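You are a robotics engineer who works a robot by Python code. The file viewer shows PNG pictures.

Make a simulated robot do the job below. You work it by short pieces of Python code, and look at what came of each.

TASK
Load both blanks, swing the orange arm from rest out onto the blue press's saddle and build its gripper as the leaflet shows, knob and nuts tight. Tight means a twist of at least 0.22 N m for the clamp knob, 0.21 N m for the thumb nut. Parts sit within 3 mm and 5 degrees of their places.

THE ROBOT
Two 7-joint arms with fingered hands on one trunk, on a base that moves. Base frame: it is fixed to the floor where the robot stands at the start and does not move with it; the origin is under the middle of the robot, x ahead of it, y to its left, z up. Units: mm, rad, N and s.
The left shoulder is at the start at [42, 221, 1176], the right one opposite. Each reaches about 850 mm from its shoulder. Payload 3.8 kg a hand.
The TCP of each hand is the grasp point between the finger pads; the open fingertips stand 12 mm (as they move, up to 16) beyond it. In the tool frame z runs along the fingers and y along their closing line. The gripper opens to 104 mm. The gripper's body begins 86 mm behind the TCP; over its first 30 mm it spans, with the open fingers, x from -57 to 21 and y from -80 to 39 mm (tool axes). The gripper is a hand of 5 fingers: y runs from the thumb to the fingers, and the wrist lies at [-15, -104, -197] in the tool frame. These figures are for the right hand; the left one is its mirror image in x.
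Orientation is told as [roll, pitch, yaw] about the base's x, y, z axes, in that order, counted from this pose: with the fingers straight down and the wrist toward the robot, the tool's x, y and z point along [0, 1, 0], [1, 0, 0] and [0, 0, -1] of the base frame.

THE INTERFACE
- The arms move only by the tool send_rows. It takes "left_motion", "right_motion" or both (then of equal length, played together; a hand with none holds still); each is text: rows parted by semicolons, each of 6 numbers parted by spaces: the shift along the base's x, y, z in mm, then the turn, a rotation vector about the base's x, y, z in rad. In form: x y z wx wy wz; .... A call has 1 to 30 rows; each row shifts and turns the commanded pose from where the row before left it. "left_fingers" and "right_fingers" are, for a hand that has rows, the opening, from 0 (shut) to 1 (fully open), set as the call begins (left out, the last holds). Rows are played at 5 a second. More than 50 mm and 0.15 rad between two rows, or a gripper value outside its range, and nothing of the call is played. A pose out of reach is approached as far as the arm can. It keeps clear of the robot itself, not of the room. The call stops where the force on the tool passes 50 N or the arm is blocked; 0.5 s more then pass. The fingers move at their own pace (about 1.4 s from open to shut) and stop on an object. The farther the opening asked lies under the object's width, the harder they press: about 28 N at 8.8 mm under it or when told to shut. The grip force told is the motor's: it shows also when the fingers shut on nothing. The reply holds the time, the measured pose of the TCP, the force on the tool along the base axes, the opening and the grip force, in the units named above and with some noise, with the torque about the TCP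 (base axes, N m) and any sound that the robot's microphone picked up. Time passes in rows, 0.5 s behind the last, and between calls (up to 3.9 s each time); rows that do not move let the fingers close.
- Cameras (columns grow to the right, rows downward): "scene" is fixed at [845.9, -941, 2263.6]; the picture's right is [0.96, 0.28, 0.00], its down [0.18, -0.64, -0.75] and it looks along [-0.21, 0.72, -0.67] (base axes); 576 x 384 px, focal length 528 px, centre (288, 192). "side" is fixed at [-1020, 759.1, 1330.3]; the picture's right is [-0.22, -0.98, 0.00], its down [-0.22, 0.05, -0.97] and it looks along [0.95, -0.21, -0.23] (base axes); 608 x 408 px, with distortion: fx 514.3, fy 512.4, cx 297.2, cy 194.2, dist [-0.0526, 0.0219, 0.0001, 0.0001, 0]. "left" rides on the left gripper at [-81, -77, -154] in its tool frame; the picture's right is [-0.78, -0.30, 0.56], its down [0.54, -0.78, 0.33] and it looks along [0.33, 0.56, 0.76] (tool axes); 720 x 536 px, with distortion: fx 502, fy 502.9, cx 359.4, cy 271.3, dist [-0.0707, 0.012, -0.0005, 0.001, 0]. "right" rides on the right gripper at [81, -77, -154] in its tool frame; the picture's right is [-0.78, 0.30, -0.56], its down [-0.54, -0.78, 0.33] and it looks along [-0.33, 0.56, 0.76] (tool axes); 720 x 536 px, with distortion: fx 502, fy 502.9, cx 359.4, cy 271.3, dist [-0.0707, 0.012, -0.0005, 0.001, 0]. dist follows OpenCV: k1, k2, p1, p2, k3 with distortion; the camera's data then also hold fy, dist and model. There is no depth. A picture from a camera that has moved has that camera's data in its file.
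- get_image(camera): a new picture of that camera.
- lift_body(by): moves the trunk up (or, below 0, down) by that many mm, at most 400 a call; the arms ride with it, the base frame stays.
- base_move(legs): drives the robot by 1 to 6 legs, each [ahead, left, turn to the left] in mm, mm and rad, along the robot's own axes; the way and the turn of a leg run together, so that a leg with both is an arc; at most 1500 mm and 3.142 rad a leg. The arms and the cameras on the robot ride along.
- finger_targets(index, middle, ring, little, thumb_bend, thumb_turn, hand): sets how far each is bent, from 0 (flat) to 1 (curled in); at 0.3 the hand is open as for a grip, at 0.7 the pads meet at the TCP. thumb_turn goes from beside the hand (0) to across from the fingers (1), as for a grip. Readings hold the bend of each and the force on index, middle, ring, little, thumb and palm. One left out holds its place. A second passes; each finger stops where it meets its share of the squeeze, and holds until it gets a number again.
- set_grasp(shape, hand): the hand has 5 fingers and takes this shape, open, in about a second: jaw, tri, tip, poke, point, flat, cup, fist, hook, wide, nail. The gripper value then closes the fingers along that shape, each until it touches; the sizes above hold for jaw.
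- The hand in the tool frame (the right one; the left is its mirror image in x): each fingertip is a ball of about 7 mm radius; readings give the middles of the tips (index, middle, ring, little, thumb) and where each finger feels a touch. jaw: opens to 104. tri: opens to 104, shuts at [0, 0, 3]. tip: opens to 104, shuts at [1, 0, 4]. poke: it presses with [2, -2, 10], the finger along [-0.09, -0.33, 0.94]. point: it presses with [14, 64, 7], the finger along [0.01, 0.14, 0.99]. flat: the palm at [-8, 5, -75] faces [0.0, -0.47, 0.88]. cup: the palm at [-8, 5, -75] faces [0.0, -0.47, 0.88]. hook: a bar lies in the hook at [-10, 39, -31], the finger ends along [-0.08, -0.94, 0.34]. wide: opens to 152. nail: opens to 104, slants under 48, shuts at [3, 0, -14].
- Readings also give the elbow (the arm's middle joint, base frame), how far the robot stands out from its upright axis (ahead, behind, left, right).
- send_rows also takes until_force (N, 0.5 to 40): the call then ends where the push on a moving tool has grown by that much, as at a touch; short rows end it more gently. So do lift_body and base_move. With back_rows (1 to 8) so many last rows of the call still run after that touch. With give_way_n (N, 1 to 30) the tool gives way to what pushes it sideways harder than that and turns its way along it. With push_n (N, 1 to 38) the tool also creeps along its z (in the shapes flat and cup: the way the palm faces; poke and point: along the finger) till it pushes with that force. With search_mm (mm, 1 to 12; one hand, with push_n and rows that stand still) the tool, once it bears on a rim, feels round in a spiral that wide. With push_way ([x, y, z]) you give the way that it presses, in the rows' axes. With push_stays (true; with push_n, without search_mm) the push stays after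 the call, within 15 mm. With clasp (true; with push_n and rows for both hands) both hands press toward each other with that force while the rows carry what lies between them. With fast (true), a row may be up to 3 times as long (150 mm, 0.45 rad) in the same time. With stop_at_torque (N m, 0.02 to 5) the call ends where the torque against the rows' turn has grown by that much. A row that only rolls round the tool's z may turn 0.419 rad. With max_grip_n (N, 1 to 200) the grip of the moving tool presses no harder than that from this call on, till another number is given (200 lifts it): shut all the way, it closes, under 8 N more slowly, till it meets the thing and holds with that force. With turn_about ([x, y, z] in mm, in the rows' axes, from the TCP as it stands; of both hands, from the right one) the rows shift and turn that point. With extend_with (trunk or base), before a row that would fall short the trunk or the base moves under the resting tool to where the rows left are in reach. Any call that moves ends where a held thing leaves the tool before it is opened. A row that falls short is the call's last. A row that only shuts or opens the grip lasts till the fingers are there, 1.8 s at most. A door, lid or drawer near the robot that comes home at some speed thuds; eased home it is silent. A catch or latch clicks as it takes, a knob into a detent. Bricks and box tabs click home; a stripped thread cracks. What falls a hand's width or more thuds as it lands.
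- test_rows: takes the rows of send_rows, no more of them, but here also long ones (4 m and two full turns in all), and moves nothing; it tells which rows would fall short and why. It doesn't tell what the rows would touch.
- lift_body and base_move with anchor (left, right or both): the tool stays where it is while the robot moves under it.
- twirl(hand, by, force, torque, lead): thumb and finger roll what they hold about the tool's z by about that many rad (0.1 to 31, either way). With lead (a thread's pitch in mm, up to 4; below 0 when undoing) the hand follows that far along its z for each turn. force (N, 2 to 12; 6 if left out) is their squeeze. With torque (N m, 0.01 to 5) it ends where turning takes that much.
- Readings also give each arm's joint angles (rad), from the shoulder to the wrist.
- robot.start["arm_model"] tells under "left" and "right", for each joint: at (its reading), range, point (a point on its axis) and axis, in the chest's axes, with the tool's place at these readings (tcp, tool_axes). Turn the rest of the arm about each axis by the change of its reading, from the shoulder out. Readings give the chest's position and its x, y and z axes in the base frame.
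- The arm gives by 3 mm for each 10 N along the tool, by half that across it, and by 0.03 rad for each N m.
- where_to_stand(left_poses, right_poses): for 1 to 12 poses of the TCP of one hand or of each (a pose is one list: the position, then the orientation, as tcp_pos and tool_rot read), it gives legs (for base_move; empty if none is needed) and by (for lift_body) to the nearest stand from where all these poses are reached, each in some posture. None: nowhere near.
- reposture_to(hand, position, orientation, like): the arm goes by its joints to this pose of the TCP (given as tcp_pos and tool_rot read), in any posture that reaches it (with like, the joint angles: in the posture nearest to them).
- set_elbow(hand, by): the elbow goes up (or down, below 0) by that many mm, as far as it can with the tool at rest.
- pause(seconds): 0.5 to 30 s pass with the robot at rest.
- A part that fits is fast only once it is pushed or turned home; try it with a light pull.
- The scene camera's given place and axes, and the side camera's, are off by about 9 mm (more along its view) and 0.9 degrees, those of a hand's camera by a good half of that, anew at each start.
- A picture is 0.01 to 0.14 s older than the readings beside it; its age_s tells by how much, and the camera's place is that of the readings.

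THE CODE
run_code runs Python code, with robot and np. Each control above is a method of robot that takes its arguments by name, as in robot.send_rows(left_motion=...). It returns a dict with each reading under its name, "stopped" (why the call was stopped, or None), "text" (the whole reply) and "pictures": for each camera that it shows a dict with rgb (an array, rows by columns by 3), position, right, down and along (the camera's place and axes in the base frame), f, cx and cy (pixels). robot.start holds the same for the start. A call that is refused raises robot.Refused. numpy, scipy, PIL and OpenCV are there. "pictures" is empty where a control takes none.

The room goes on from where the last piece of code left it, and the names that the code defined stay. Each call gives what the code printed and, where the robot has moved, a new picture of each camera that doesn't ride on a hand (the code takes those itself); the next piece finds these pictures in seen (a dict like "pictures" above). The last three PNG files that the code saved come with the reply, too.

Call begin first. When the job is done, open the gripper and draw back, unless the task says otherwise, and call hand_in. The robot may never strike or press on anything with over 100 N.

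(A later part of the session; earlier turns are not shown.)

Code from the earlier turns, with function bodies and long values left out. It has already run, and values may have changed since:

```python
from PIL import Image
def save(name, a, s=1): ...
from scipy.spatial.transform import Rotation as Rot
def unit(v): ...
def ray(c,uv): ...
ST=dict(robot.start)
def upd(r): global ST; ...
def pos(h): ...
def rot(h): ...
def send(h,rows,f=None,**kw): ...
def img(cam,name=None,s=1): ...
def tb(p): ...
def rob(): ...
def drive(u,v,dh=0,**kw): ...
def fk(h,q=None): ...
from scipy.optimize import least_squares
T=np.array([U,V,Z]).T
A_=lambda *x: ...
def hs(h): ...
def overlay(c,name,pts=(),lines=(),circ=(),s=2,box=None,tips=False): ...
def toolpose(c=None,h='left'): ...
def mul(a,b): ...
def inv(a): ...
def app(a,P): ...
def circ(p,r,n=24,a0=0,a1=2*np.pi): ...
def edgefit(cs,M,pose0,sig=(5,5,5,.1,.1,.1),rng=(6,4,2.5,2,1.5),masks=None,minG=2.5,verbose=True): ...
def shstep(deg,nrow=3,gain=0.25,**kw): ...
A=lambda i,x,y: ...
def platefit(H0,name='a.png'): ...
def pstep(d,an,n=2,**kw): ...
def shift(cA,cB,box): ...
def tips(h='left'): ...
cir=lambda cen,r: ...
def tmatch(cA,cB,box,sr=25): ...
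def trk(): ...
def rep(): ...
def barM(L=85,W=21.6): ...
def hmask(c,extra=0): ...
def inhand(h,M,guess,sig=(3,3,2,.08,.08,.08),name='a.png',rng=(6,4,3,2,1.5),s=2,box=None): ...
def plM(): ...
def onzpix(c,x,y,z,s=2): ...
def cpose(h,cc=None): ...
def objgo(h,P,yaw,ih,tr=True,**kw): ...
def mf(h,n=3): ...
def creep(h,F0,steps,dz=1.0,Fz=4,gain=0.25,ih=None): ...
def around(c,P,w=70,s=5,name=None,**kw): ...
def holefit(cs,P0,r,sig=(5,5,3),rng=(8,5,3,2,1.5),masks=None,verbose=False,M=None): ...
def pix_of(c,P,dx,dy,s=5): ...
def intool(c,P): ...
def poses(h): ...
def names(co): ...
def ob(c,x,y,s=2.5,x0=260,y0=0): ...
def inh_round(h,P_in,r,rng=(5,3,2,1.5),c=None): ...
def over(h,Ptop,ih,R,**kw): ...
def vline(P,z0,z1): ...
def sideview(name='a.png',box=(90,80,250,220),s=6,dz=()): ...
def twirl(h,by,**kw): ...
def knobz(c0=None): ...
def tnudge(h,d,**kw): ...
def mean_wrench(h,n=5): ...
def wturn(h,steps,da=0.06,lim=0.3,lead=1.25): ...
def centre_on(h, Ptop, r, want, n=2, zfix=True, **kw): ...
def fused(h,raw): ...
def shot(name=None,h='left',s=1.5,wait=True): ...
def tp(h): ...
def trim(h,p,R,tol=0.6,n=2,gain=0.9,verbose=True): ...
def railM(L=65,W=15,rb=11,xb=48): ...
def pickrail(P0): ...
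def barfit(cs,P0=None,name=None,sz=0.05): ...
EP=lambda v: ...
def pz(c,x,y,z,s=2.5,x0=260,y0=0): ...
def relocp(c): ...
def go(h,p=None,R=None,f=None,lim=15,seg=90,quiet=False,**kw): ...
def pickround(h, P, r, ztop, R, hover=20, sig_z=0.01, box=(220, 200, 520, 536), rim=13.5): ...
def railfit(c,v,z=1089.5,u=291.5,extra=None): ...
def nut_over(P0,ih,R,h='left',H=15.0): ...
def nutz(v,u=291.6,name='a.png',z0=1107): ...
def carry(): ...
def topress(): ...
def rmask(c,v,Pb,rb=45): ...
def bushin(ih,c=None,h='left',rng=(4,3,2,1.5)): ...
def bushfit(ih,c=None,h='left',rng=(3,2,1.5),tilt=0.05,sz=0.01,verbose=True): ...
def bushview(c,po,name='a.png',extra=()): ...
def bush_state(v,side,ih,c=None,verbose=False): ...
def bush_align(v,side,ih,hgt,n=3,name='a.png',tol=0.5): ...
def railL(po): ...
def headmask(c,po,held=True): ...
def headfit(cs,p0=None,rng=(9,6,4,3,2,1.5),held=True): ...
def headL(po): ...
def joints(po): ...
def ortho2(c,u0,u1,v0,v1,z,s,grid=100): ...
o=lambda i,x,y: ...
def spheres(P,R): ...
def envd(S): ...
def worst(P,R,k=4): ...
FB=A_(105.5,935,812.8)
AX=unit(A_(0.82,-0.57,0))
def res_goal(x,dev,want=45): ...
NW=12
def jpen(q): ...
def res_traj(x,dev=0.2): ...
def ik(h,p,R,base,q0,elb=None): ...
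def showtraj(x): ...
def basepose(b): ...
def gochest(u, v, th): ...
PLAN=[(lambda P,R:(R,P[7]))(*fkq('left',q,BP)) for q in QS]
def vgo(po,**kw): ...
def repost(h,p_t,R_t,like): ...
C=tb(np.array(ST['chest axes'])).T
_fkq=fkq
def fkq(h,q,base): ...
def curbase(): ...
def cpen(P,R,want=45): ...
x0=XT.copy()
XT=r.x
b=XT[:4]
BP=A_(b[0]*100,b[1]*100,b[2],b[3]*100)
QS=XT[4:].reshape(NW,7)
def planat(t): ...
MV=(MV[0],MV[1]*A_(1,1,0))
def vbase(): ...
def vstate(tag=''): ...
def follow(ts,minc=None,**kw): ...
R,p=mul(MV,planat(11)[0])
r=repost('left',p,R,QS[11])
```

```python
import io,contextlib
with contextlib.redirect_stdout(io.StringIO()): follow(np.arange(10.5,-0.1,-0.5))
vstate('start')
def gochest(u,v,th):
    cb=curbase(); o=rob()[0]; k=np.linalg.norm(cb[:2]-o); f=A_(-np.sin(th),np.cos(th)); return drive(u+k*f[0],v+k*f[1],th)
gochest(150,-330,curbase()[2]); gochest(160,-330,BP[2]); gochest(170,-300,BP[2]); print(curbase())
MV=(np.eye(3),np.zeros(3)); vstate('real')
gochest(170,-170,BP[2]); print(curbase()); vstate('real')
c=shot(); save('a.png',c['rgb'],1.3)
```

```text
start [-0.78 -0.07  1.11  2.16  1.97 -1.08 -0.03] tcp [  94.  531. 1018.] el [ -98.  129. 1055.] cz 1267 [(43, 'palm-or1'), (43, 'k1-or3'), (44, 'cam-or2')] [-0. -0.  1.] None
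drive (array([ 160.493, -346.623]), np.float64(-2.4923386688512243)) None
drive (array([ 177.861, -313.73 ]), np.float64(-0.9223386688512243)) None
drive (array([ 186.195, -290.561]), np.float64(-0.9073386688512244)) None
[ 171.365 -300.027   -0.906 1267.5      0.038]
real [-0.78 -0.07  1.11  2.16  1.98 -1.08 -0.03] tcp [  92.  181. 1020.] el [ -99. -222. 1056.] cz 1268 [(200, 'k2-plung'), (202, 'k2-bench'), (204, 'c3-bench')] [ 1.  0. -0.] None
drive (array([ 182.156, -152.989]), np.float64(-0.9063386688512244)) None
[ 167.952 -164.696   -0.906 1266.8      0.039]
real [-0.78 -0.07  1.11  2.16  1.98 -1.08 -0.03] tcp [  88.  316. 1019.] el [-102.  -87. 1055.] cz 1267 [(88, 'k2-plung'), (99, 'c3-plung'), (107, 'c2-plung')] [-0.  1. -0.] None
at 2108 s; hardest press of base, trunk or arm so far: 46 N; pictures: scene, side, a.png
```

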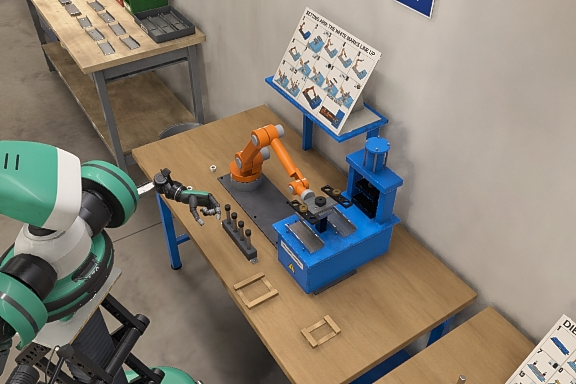

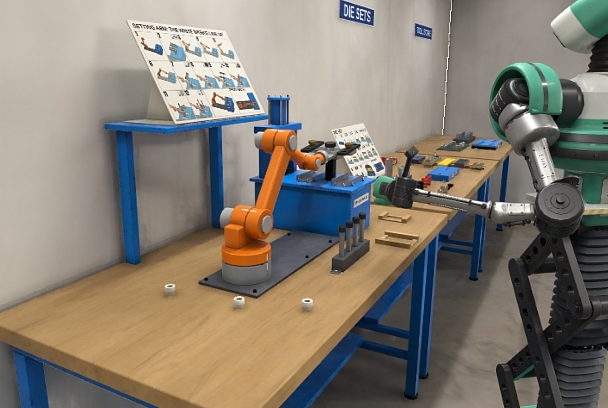

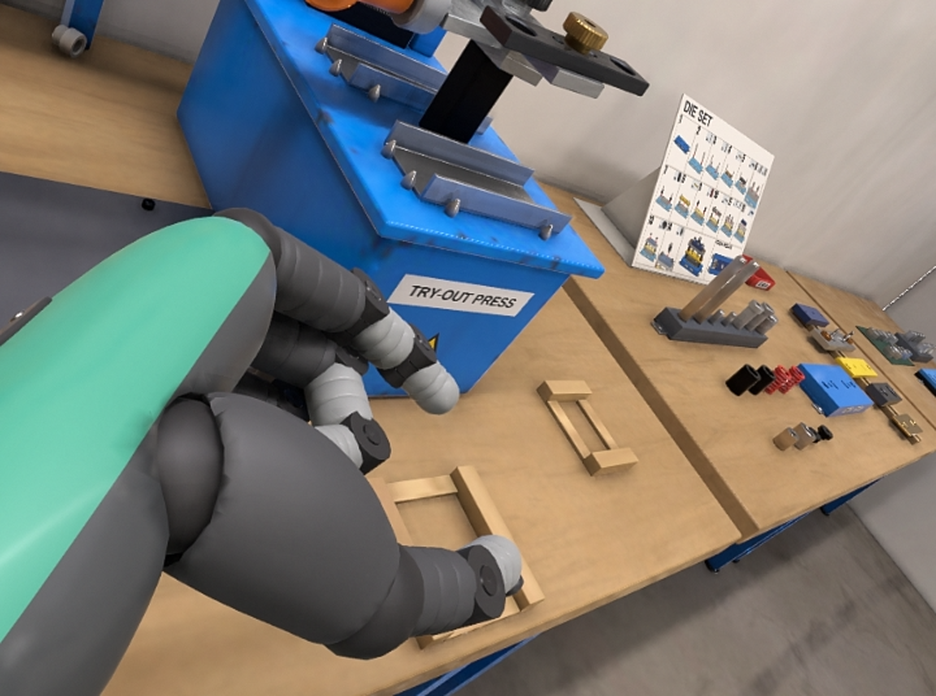

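```python
def onu(c,px,u):
    o,d=ray(c,px); o=tb(o); d=tb(d); return o+d*(u-o[0])/d[0]
cd_=img('side'); print(onu(cd_,(509,265),235).round(),onu(cd_,(498,368),235).round(),'bench edge',onu(cd_,(349,349),-60).round())
gochest(170,-40,BP[2]); print(curbase()); vstate('real')
gochest(170,15,BP[2]); print(curbase()); vstate('real')
cd_=img('side'); save('a.png',cd_['rgb'],2.5); cs_=img('scene'); Image.fromarray(cs_['rgb']).crop((60,100,420,384)).resize((1440,1136),Image.LANCZOS).save('b.png')
```

```text
[235.  24. 796.] [235.  23. 462.] bench edge [-60. 392. 578.]
drive (array([188.348, -29.449]), np.float64(-0.9083386688512244)) None
[ 174.022  -40.864   -0.906 1267.7      0.038]
real [-0.78 -0.07  1.11  2.16  1.98 -1.08 -0.03] tcp [  95.  440. 1020.] el [ -96.   37. 1056.] cz 1268 [(58, 'c3-plung'), (68, 'h2-plung'), (69, 'k2-plung')] [-0. -0.  1.] None
drive (array([181.972,  27.056]), np.float64(-0.9063386688512244)) None
[ 167.784   14.569   -0.906 1267.1      0.038]
real [-0.78 -0.07  1.11  2.16  1.98 -1.08 -0.03] tcp [  89.  496. 1019.] el [-103.   93. 1055.] cz 1267 [(71, 'palm-or1'), (73, 'k1-or3'), (73, 'palm-or2')] [ 0. -0.  0.] None
at 2112 s; hardest press of base, trunk or arm so far: 46 N; pictures: scene, side, a.png, b.png
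```

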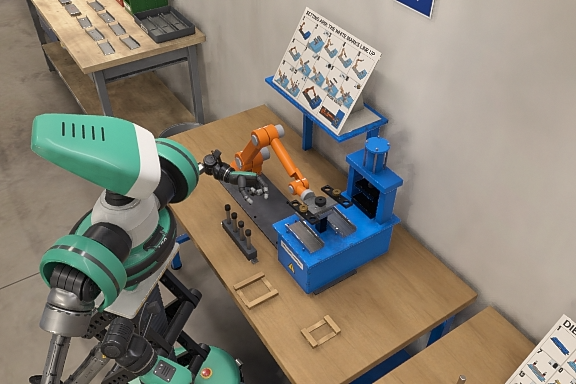

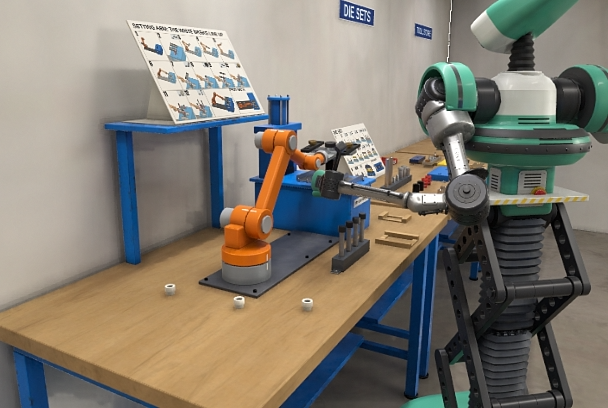

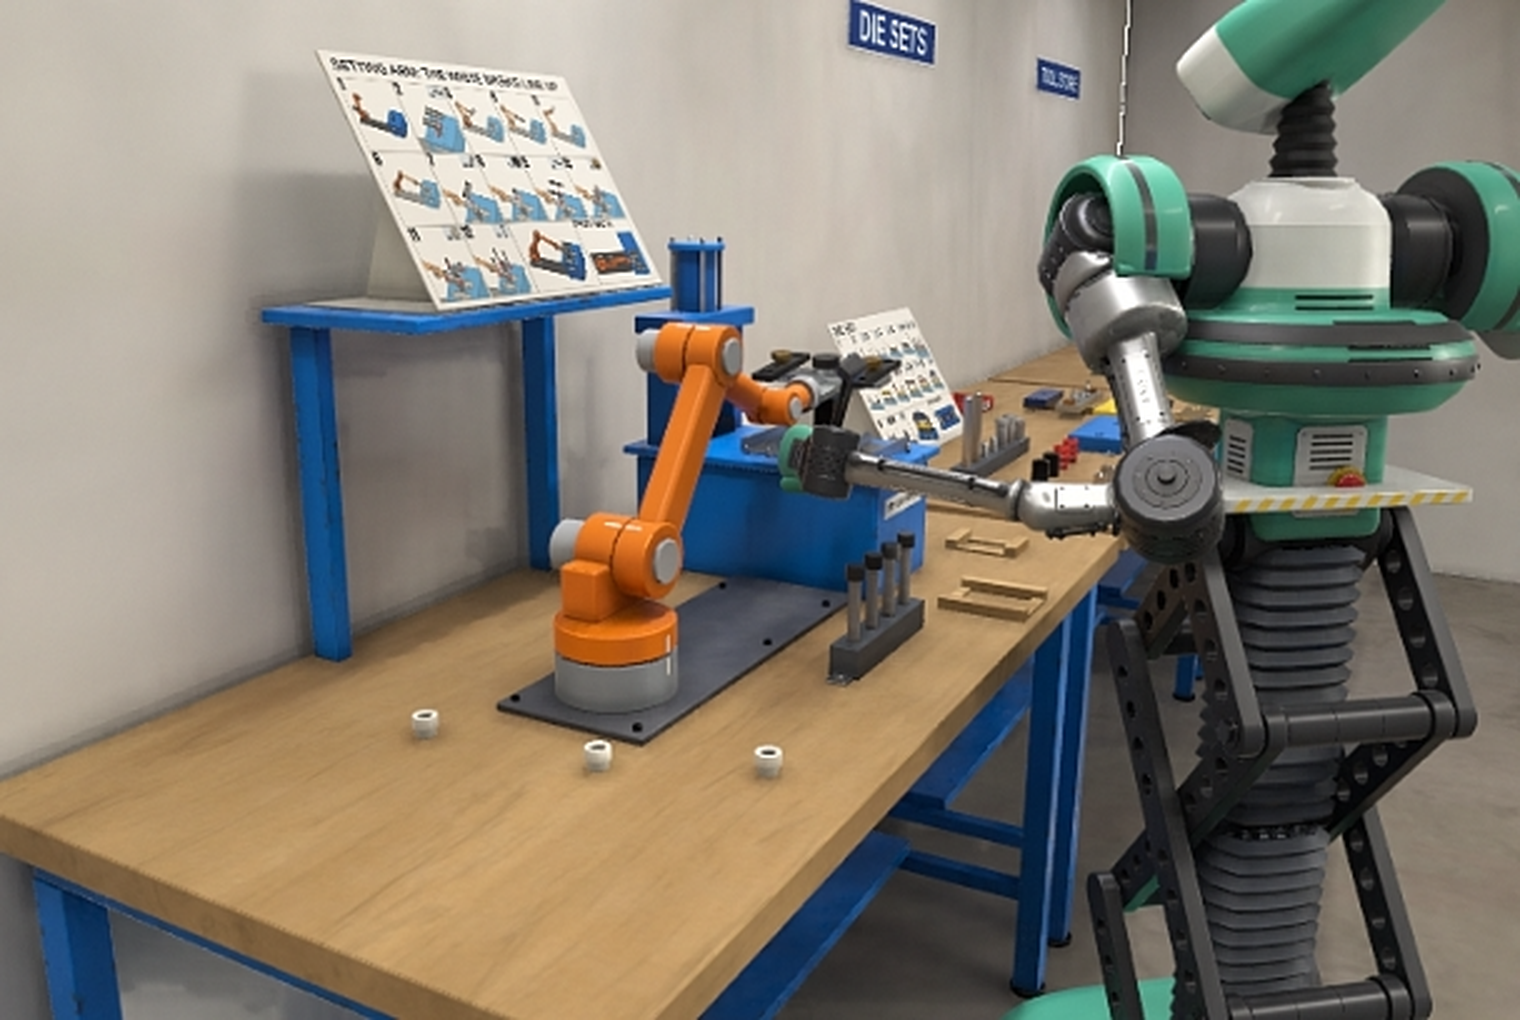

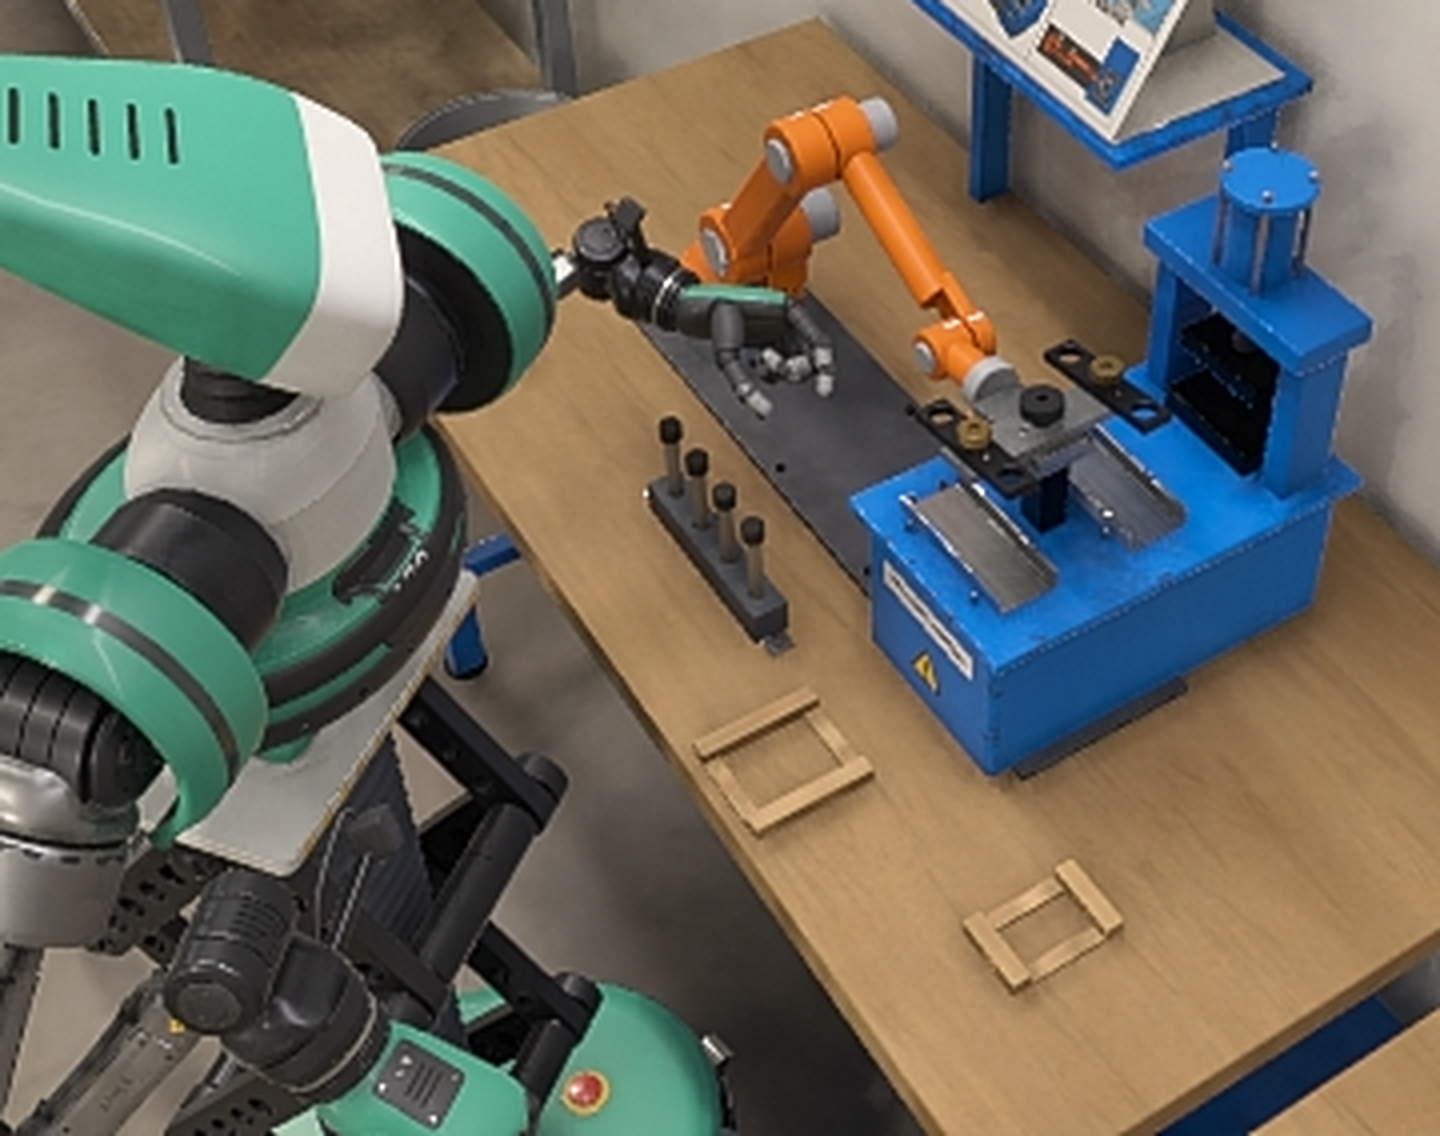

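```python
gochest(170,50,BP[2]); print(curbase()); vstate('real')
follow(np.arange(0,5.1,0.5),minc=30,until_force=4)
cd_=img('side'); Image.fromarray(cd_['rgb']).crop((200,100,500,330)).resize((1200,920),Image.LANCZOS).save('a.png'); c=shot(); save('b.png',c['rgb'],1.3)
```

```text
drive (array([179.54 ,  60.608]), np.float64(-0.9013386688512244)) None
[ 171.283   53.949   -0.906 1267.1      0.04 ]
real [-0.78 -0.07  1.11  2.16  1.98 -1.08 -0.03] tcp [  92.  535. 1019.] el [ -99.  131. 1056.] cz 1267 [(40, 'palm-or1'), (40, 'cam-or2'), (41, 'k1-or3')] [-0.  1. -0.] None
0.0 dz -4 [-0.8  -0.07  1.1   2.18  1.99 -1.06 -0.04] tcp [  93.  528. 1020.] el [-103.  124. 1062.] cz 1268 [(45, 'k1-or3'), (46, 'palm-or1'), (46, 'idx-or3')] [-0.  0.  0.] None
0.5 dz -14 [-0.81 -0.04  1.05  2.16  1.91 -0.96 -0.04] tcp [  98.  545. 1000.] el [-108.  131. 1062.] cz 1268 [(43, 'cam-or2'), (44, 'k1-or3'), (45, 'idx-or3')] [-1. -0.  0.] None
1.0 dz -5 [-0.8  -0.02  1.02  2.17  1.8  -0.88 -0.03] tcp [ 99. 559. 982.] el [-108.  135. 1060.] cz 1268 [(45, 'cam-or2'), (46, 'wr6-or1'), (46, 'k1-or3')] [-1. -0. -0.] None
1.5 dz -6 [-0.8   0.03  0.97  2.15  1.66 -0.8   0.04] tcp [101. 577. 964.] el [-115.  147. 1059.] cz 1268 [(43, 'wr6-or1'), (45, 'cam-or2'), (47, 'wr5-or1')] [-0.  0.  0.] None
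2.0 dz -2 [-0.79  0.04  0.94  2.16  1.52 -0.73  0.09] tcp [103. 590. 950.] el [-115.  152. 1057.] cz 1268 [(47, 'wr6-or1'), (49, 'wr5-or1'), (53, 'k1-or3')] [0. 0. 0.] None
2.5 dz 2 [-0.78  0.06  0.91  2.14  1.4  -0.68  0.13] tcp [100. 604. 936.] el [-115.  160. 1054.] cz 1268 [(47, 'wr5-or1'), (47, 'wr6-or1'), (56, 'palm-or1')] [-1.  0. -0.] None
3.0 dz 5 [-0.77  0.11  0.86  2.13  1.23 -0.61  0.22] tcp [102. 619. 924.] el [-120.  171. 1053.] cz 1267 [(48, 'wr5-or1'), (52, 'wr6-or1'), (58, 'wr5-or2')] [ 1. -0.  0.] None
3.5 dz 6 [-0.77  0.17  0.82  2.09  1.13 -0.54  0.27] tcp [ 97. 636. 912.] el [-128.  186. 1055.] cz 1267 [(43, 'wr5-or1'), (51, 'cam-or3'), (52, 'wr6-or1')] [ 0. -1. -1.] None
4.0 dz 9 [-0.79  0.25  0.77  2.04  1.02 -0.45  0.34] tcp [ 95. 651. 897.] el [-141.  204. 1063.] cz 1268 [(44, 'wr5-or1'), (47, 'cam-or3'), (55, 'cam-or4')] [ 1. -1.  0.] None
4.5 dz 17 [-0.79  0.33  0.72  1.98  0.88 -0.37  0.44] tcp [ 92. 669. 883.] el [-150.  224. 1068.] cz 1267 [(43, 'cam-or3'), (44, 'wr5-or1'), (45, 'cam-or4')] [ 0. -1. -0.] None
5.0 dz 8 [-0.77  0.37  0.7   1.93  0.86 -0.35  0.4 ] tcp [ 89. 681. 873.] el [-149.  237. 1066.] cz 1267 [(42, 'wr5-or1'), (42, 'cam-or4'), (42, 'cam-or3')] [ 0.  1. -0.] None
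at 2130 s; hardest press of base, trunk or arm so far: 46 N; pictures: scene, side, a.png, b.png
```

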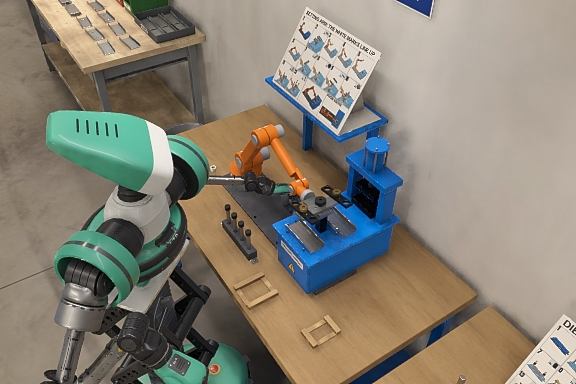

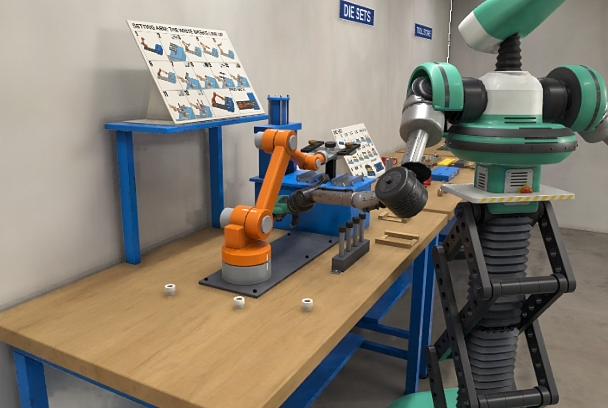

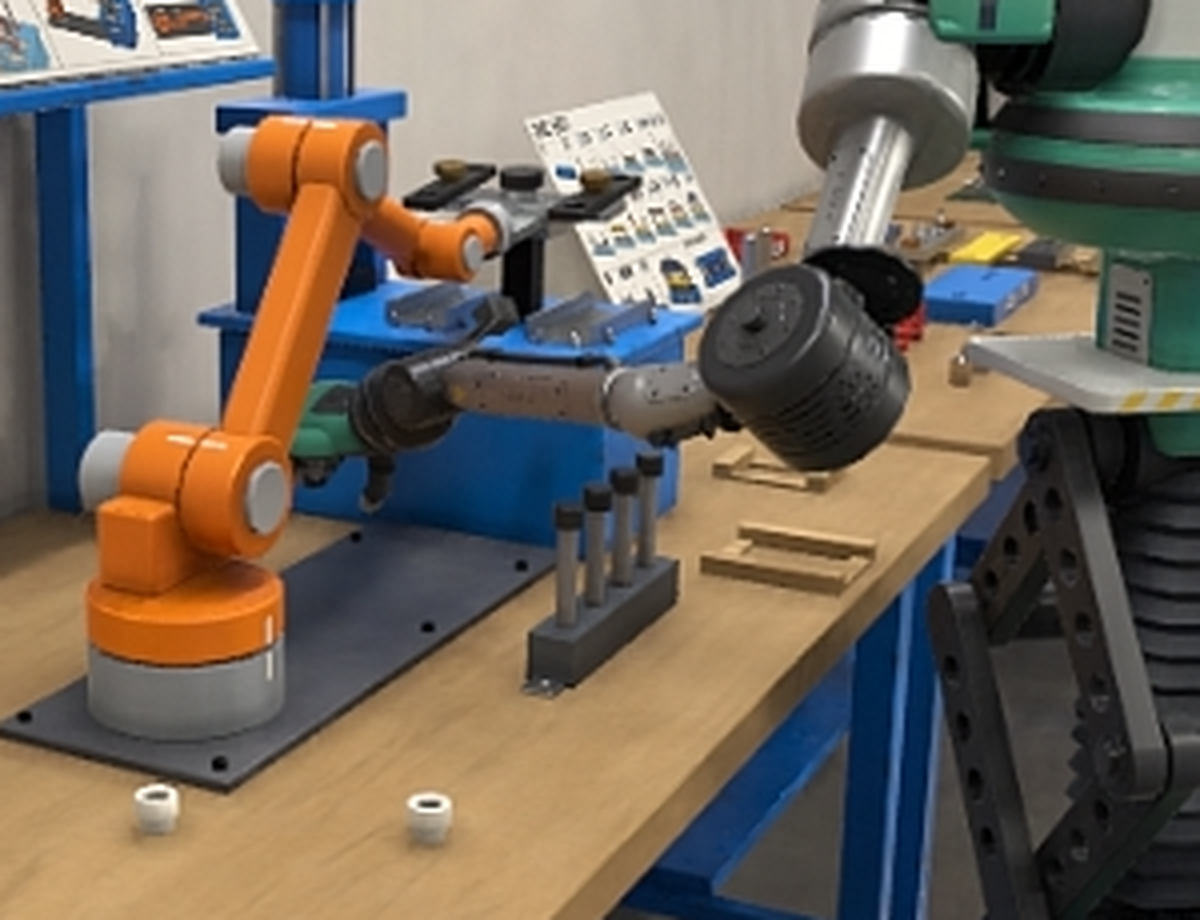

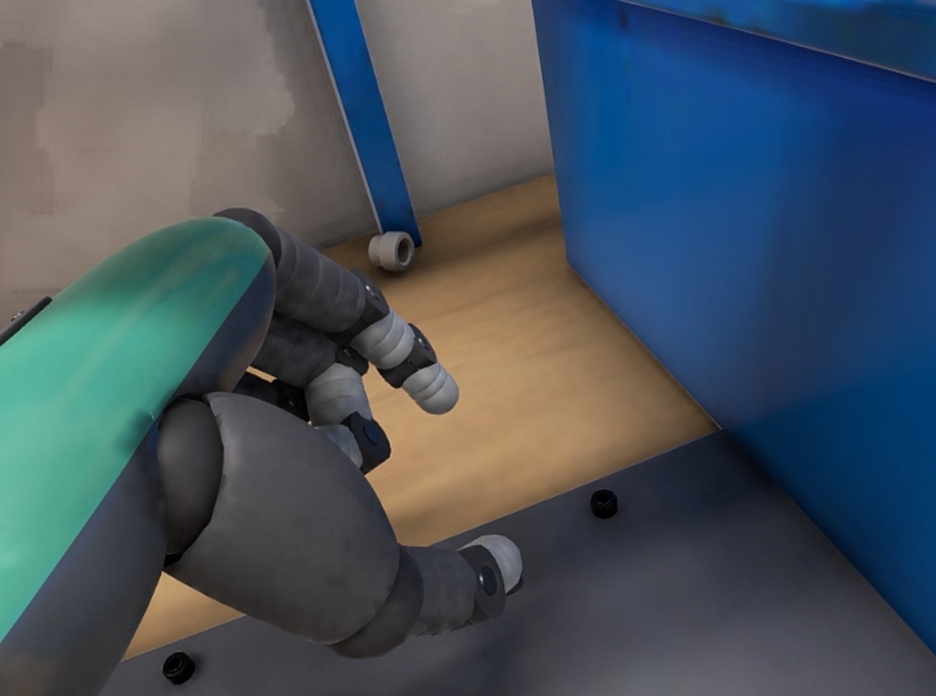

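```python
follow(np.arange(5.5,9.1,0.5),minc=28,until_force=4)
cA=shot(); 
follow([9.5],minc=28,until_force=3)
cB=shot(); save('b.png',cB['rgb'],1.5)
save('a.png',np.hstack([around(x,FB,55,7,pts=[FB]) for x in (cA,cB)]))
```

```text
5.5 dz 17 [-0.78  0.5   0.63  1.81  0.76 -0.23  0.57] tcp [ 86. 705. 858.] el [-159.  270. 1078.] cz 1267 [(41, 'cam-or4'), (41, 'cam-or3'), (41, 'wr5-or1')] [-0.  0.  0.] None
6.0 dz 6 [-0.72  0.56  0.58  1.7   0.78 -0.19  0.57] tcp [ 84. 726. 844.] el [-154.  293. 1077.] cz 1267 [(35, 'th2-plate'), (42, 'wr5-or1'), (42, 'cam-or3')] [0. 0. 1.] None
6.5 dz 13 [-0.66  0.61  0.54  1.61  0.61 -0.16  0.81] tcp [ 81. 750. 836.] el [-147.  311. 1074.] cz 1268 [(27, 'th2-plate'), (38, 'th2-bench'), (41, 'c3-bench')] [-0.  0. -0.] None
7.0 dz 4 [-0.58  0.62  0.52  1.54  0.62 -0.19  0.83] tcp [ 84. 770. 834.] el [-134.  324. 1064.] cz 1268 [(25, 'th2-plate'), (36, 'c3-bench'), (36, 'th2-bench')] [-0. -0. -0.] None
7.5 dz 14 [-0.49  0.65  0.47  1.46  0.49 -0.22  1.01] tcp [ 89. 792. 826.] el [-121.  342. 1060.] cz 1268 [(27, 'c3-bench'), (28, 'th2-plate'), (30, 'th2-bench')] [-0. -0.  1.] None
8.0 dz 6 [-0.39  0.66  0.45  1.39  0.44 -0.27  1.09] tcp [ 94. 813. 824.] el [-105.  356. 1052.] cz 1267 [(23, 'c3-bench'), (28, 'c2-bench'), (30, 'th2-bench')] [ 0. -0.  0.] None
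8.5 dz 10 [-0.3   0.7   0.4   1.3   0.4  -0.32  1.19] tcp [ 95. 835. 821.] el [ -91.  376. 1053.] cz 1268 [(19, 'c3-bench'), (24, 'c2-bench'), (29, 'th2-bench')] [ 1.  1. -0.] None
9.0 dz 7 [-0.18  0.7   0.38  1.21  0.4  -0.36  1.2 ] tcp [ 99. 856. 820.] el [ -72.  392. 1050.] cz 1268 [(17, 'c3-bench'), (22, 'c2-bench'), (30, 'th2-bench')] [ 0.  0. -0.] None
9.5 dz 13 [-0.07  0.74  0.3   1.09  0.34 -0.39  1.34] tcp [ 98. 879. 817.] el [ -55.  413. 1055.] cz 1267 [(13, 'c3-bench'), (17, 'c2-bench'), (26, 'c1-bench')] [ 0. -1.  1.] None
at 2147 s; hardest press of base, trunk or arm so far: 46 N; pictures: scene, side, b.png, a.png
```

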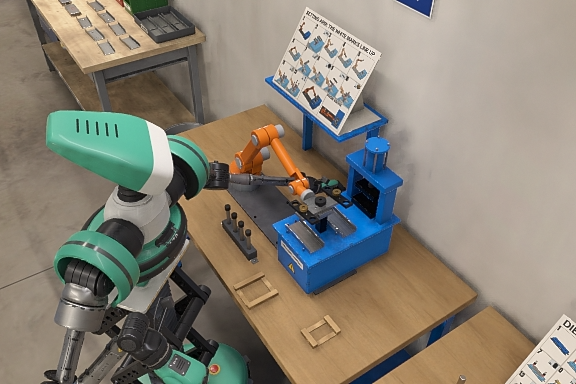

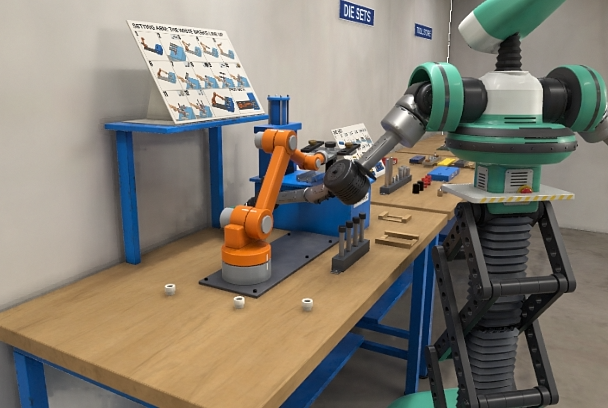

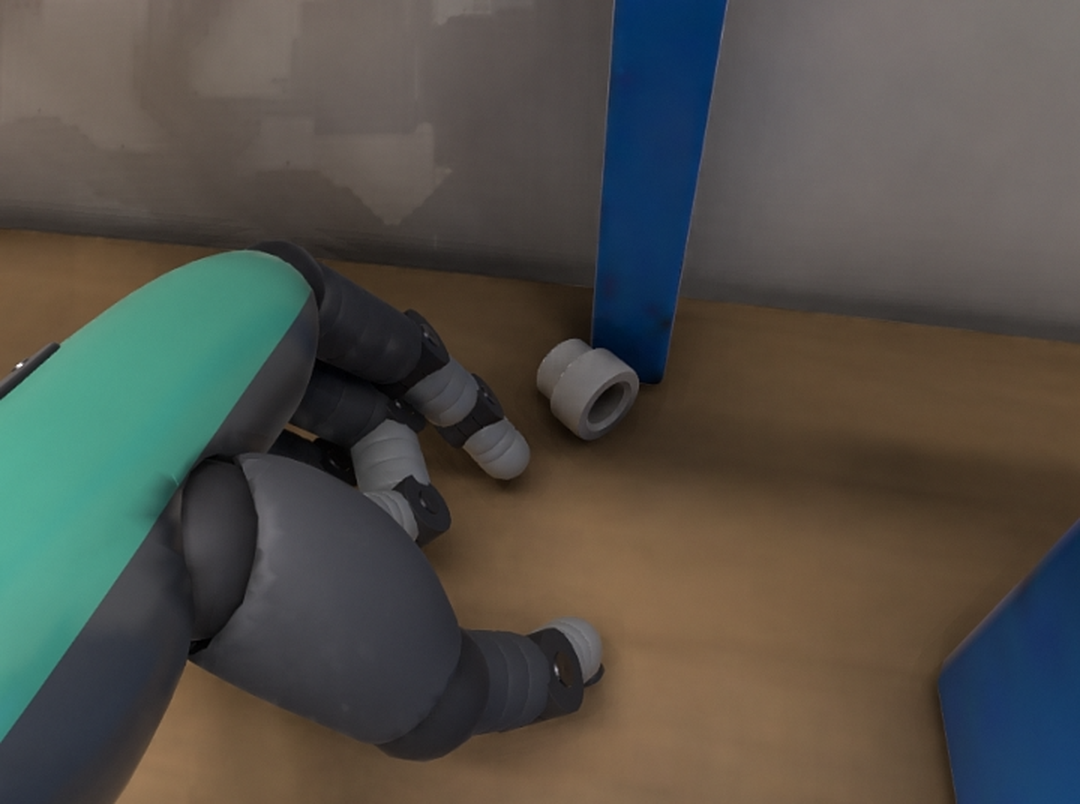

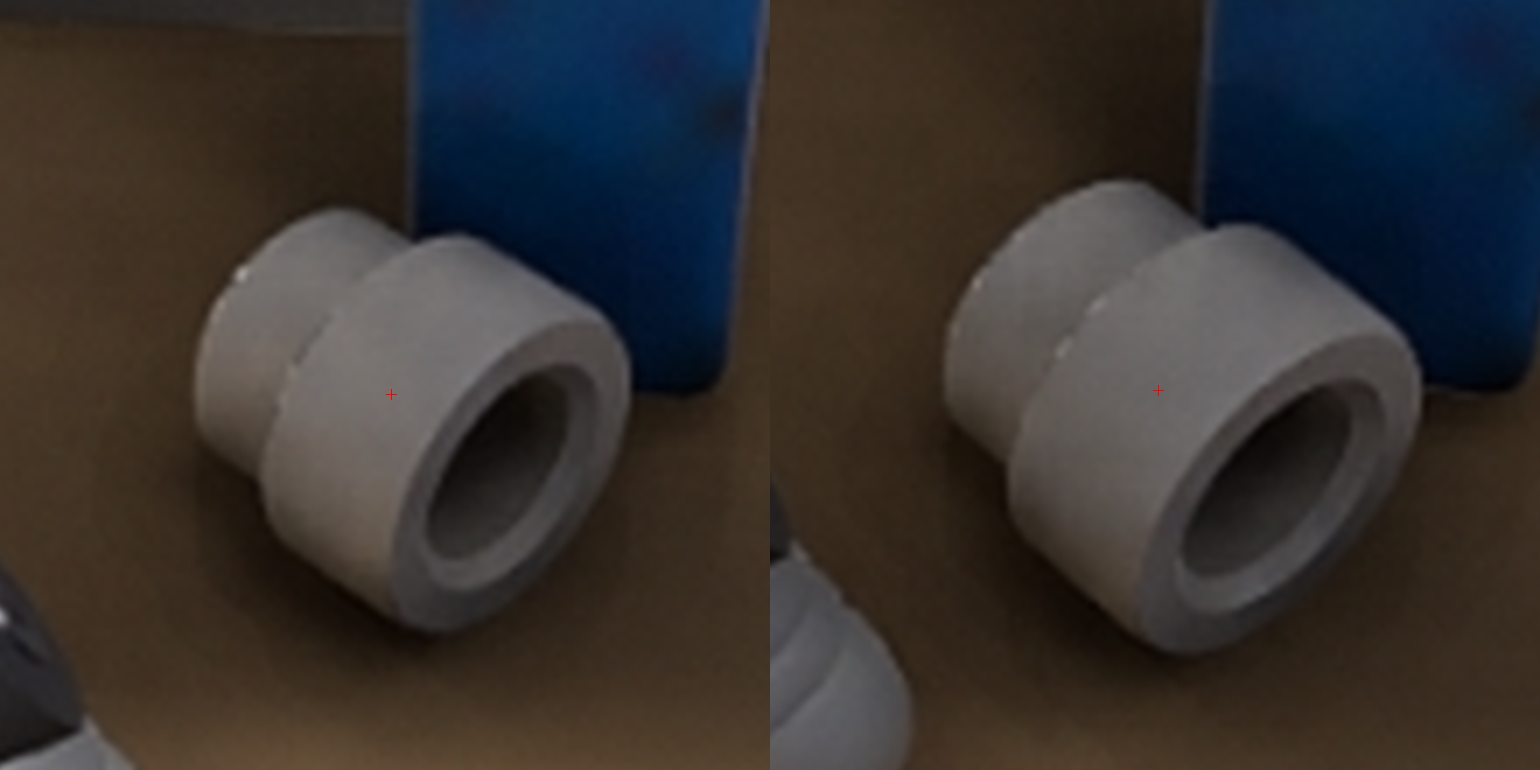

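```python
def axpose(P,ax):
    z=unit(ax); x=unit(np.cross([0,0,1],z)) if abs(z[2])<0.9 else unit(np.cross([0,1,0],z)); return np.array([x,np.cross(z,x),z]).T,np.array(P,float)
def bushM(c,po):
    cam=app(inv(po),[tb(c['position'])])[0]; a=np.arctan2(cam[1],cam[0]); Ms=[]
    if cam[2]>0: Ms+=[circ((0,0,0),12.1,28),circ((0,0,-1.5),7.2,14,a+np.pi-1.3,a+np.pi+1.3),circ((0,0,-12),12.4,14,a-1.3,a+1.3),circ((0,0,-20.5),10,14,a-1.2,a+1.2)]
    else: Ms+=[circ((0,0,-20.5),9.8,28),circ((0,0,-12),12.3,14,a-1.3,a+1.3),circ((0,0,-0.3),12.4,14,a-1.3,a+1.3)]
    return np.vstack(Ms)
def lyfit(c,po,sig=(4,4,.05,.01,.01,.15),rng=(5,3,2,1.5),name='a.png',verbose=True):
    po=edgefit([c],bushM(c,po),po,sig=sig,rng=rng,minG=1.0,verbose=False); cen=app(po,[(0,0,-10.25)])[0]
    if verbose: print('centre',cen.round(1),'axis',po[0][:,2].round(3),'in tool',intool(c,cen).round(1),(toolpose(c)[0].T@po[0][:,2]).round(2))
    t=np.linspace(0,2*np.pi,33); L=[app(po,np.c_[r*np.cos(t),r*np.sin(t),0*t+z]) for r,z in ((12.1,0),(7.2,-1.5),(12.4,-12),(10,-20.5))]
    if name: save(name,np.hstack([around(c,cen,77,5),around(c,cen,77,5,lines=L)]))
    return po,cen
pf=axpose(FB+A_(0.7,0,0)+AX*10.25,A_(0.78,-0.62,0)); pf,cen=lyfit(cA,pf); pf,cen=lyfit(cB,pf)
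```

```text
centre [106.3 933.8 812.9] axis [ 0.77  -0.638 -0.008] in tool [-18.5  67.7  35.8] [-0.45 -0.87  0.19]
centre [106.3 934.  812.9] axis [ 0.765 -0.644 -0.013] in tool [-21.2  45.5  25.5] [-0.36 -0.92  0.18]
at 2147 s; hardest press of base, trunk or arm so far: 46 N; pictures: a.png
```

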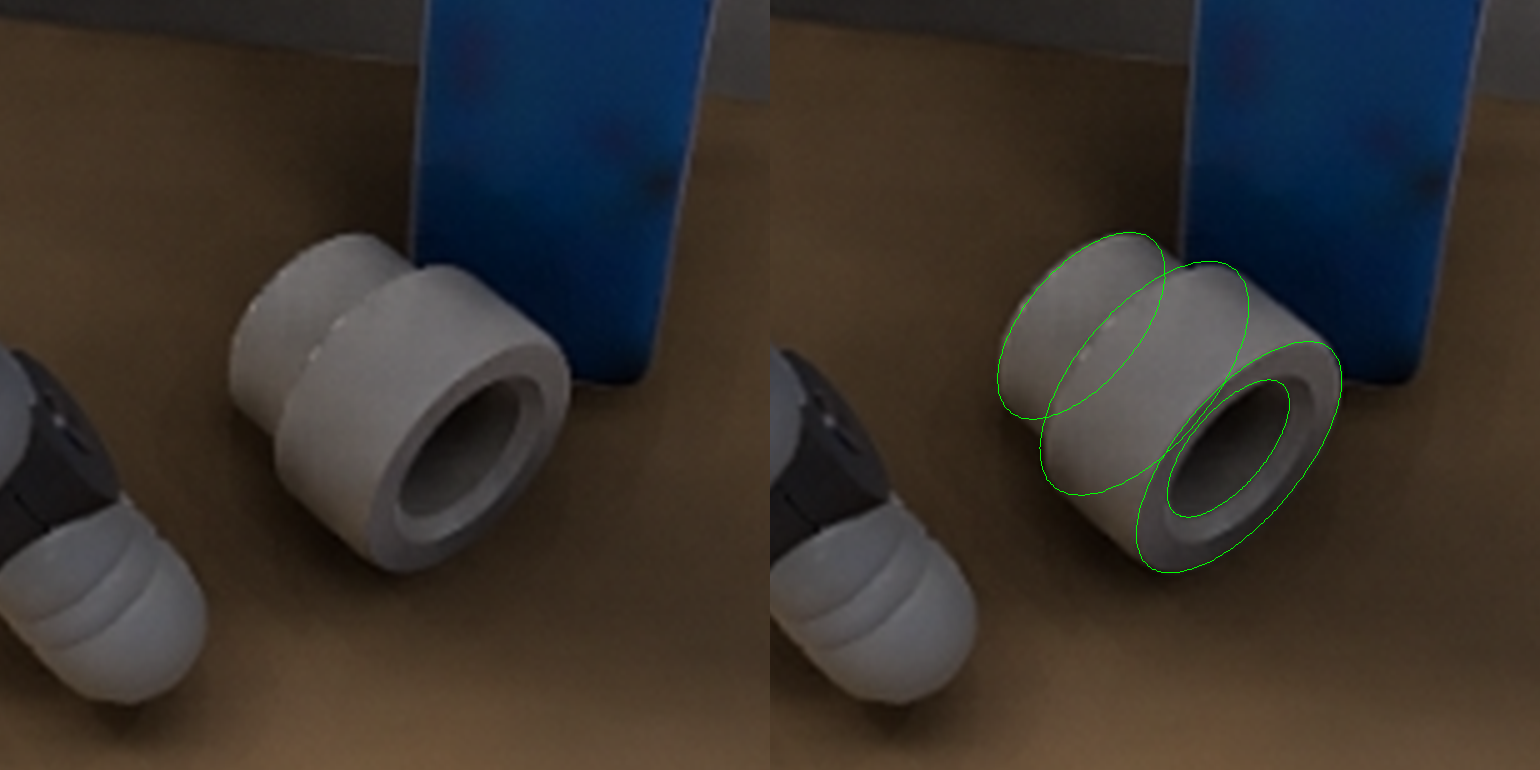

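```python
Rg=Rot.from_euler('z',0.04).as_matrix()@planat(11)[0][0]; pg=cen-Rg@A_(0,-1,3.5)
pre=pg-Rg[:,2]*30
for p_ in (pre,pg):
    q=ik('left',p_,Rg,curbase(),QS[11]); print(p_.round(1),worst(*fkq('left',q,curbase()),6))
p0=tb(pos('left')); R_0=T.T@rot('left'); w=Rot.from_matrix(Rg@R_0.T).as_rotvec()
for k,(fr,dz) in enumerate([(0.35,10),(0.7,6),(1,0)]):
    r=vgo((Rot.from_rotvec(w*fr).as_matrix()@R_0,p0+(pre-p0)*fr+A_(0,0,dz)),until_force=3); vstate(k); assert not r['stopped']
c=shot(); pf,cen=lyfit(c,pf); overlay(c,'b.png',s=1.5,tips=True);
```

```text
[ 90.1 919.5 838.4] [(31, 'c3-bench'), (35, 'c2-bench'), (37, 'fore-or3'), (41, 'fore-or3'), (42, 'cam-frame'), (42, 'k2-bench')]
[104.  933.1 815.6] [(8, 'c3-bench'), (13, 'c2-bench'), (19, 'k2-bench'), (22, 'c1-bench'), (22, 'cam-top'), (26, 'idx-bench')]
0 [-0.01  0.7   0.37  1.11  0.25 -0.51  1.4 ] tcp [ 95. 892. 834.] el [ -42.  415. 1049.] cz 1267 [(28, 'c3-bench'), (33, 'c2-bench'), (40, 'cam-top')] [-1.  1. -1.] None
1 [ 0.1   0.67  0.4   1.04  0.15 -0.57  1.48] tcp [ 93. 908. 837.] el [ -19.  424. 1046.] cz 1267 [(30, 'c3-bench'), (35, 'c2-bench'), (39, 'elbow-plung')] [ 0. -0. -0.] None
2 [ 0.19  0.64  0.42  0.99  0.04 -0.63  1.57] tcp [ 93. 919. 839.] el [   1.  432. 1046.] cz 1267 [(31, 'c3-bench'), (36, 'c2-bench'), (37, 'fore-or3')] [1. 0. 0.] None
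centre [106.3 935.1 812.9] axis [ 0.763 -0.647 -0.011] in tool [ 0.2  2.8 33. ] [-0.03 -1.    0.07]
at 2151 s; hardest press of base, trunk or arm so far: 46 N; pictures: scene, side, a.png, b.png
```

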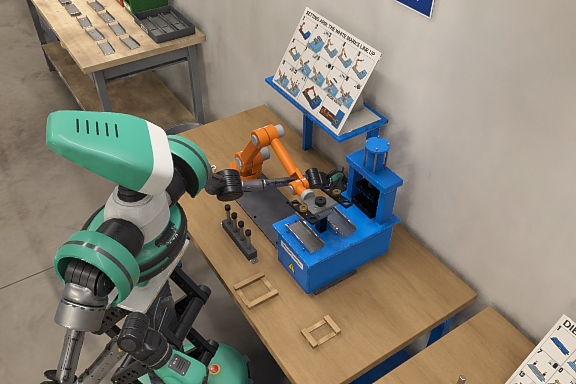

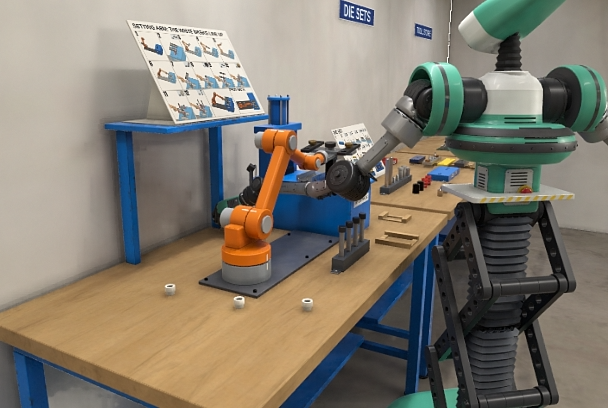

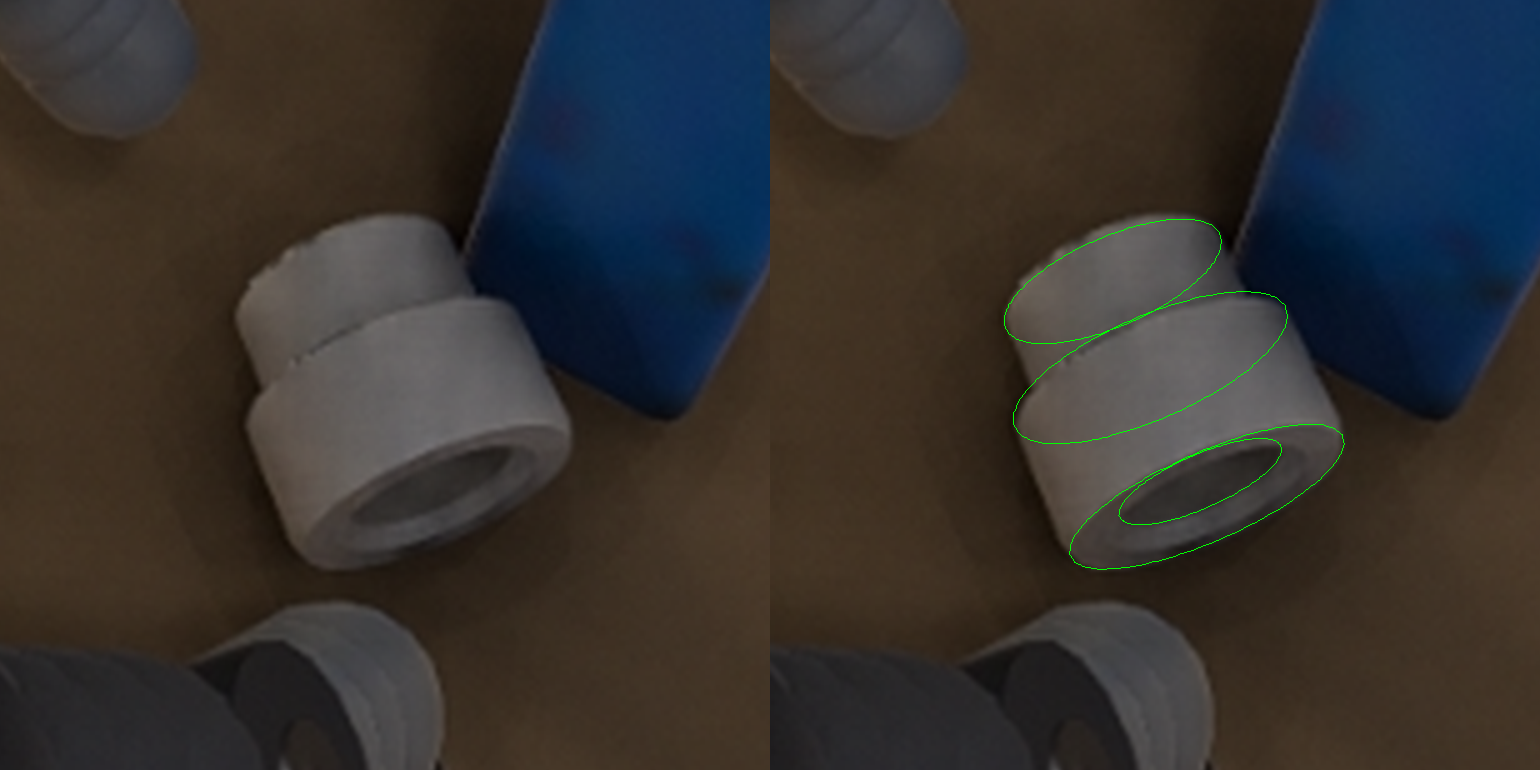

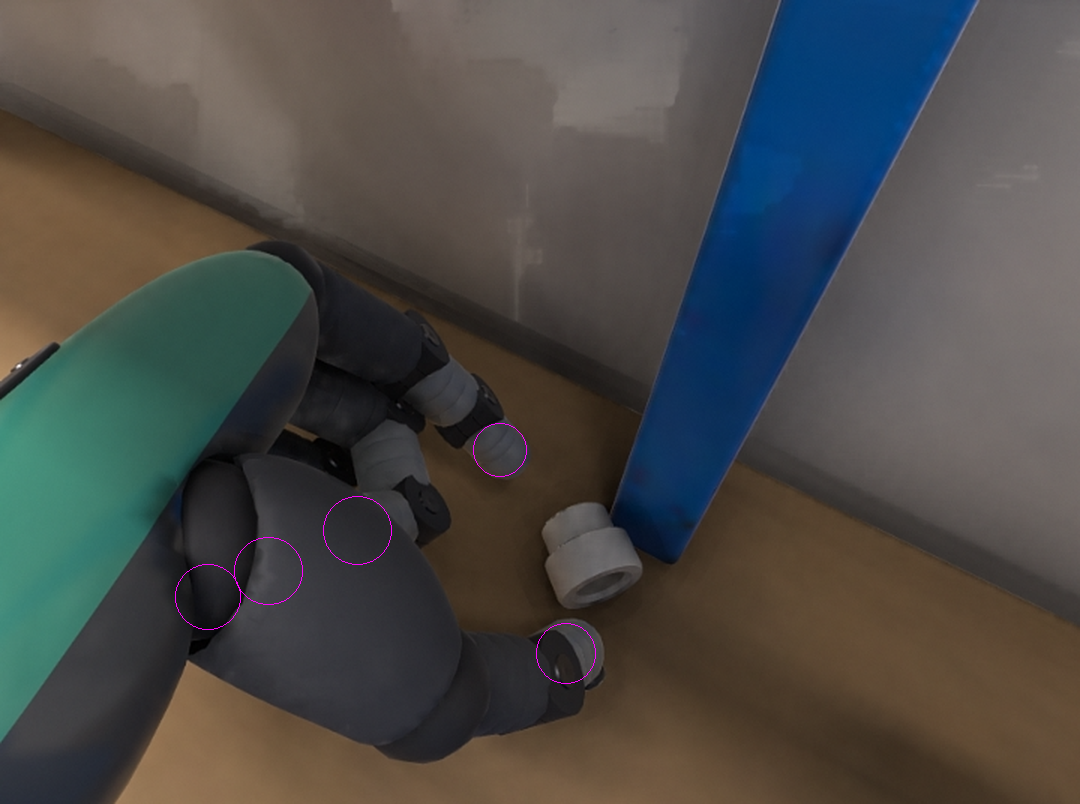

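```python
r=upd(robot.set_elbow(hand='left',by=12))
d=rot('left')@A_(0.2,3.3,18); r=send('left',[np.r_[d/9,0,0,0]]*9,until_force=2); vstate('a'); assert not r['stopped']
c=shot(); pf,cen=lyfit(c,pf); it=intool(c,cen)
d=rot('left')@(it-A_(-0.5,-0.7,4.5)); r=send('left',[np.r_[d/8,0,0,0]]*8,until_force=1.5); vstate('b'); hs('left')
c=shot(); pf,cen=lyfit(c,pf); print(ST['left_fingertips']); overlay(c,'b.png',s=3,box=(220,220,520,520));
```

```text
a [ 0.26  0.7   0.27  0.84  0.06 -0.55  1.66] tcp [ 97. 930. 825.] el [   6.  450. 1060.] cz 1267 [(17, 'c3-bench'), (22, 'c2-bench'), (29, 'k2-bench')] [-1. -0.  0.] None
centre [106.6 936.  812.9] axis [ 0.76  -0.65  -0.011] in tool [-0.3 -1.8 16. ] [-0.02 -1.    0.06]
b [ 0.33  0.69  0.25  0.75  0.03 -0.51  1.66] tcp [102. 933. 816.] el [  18.  456. 1063.] cz 1267 [(9, 'c3-bench'), (13, 'c2-bench'), (20, 'k2-bench')] [ 0.  1. -0.] None
left p [103.5 932.8 816.7] F [ 0.   0.6 -0.1] M [ 0.01 -0.   -0.02] w 41.6 g 0.1 ff [0.1, 0.0, 0.1, 0.1, 0.0, 0.0] stop None
centre [106.8 935.  812.9] axis [ 0.761 -0.649 -0.013] in tool [-0.7 -0.9  4.2] [-0.03 -1.    0.07]
[[0.4, 28.4, 4.1], [9.6, -3.8, -45.9], [24.9, -6.9, -55.8], [36.6, -7.7, -61.2], [0.4, -28.9, 3.4]]
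at 2157 s; hardest press of base, trunk or arm so far: 46 N; pictures: scene, side, a.png, b.png
```

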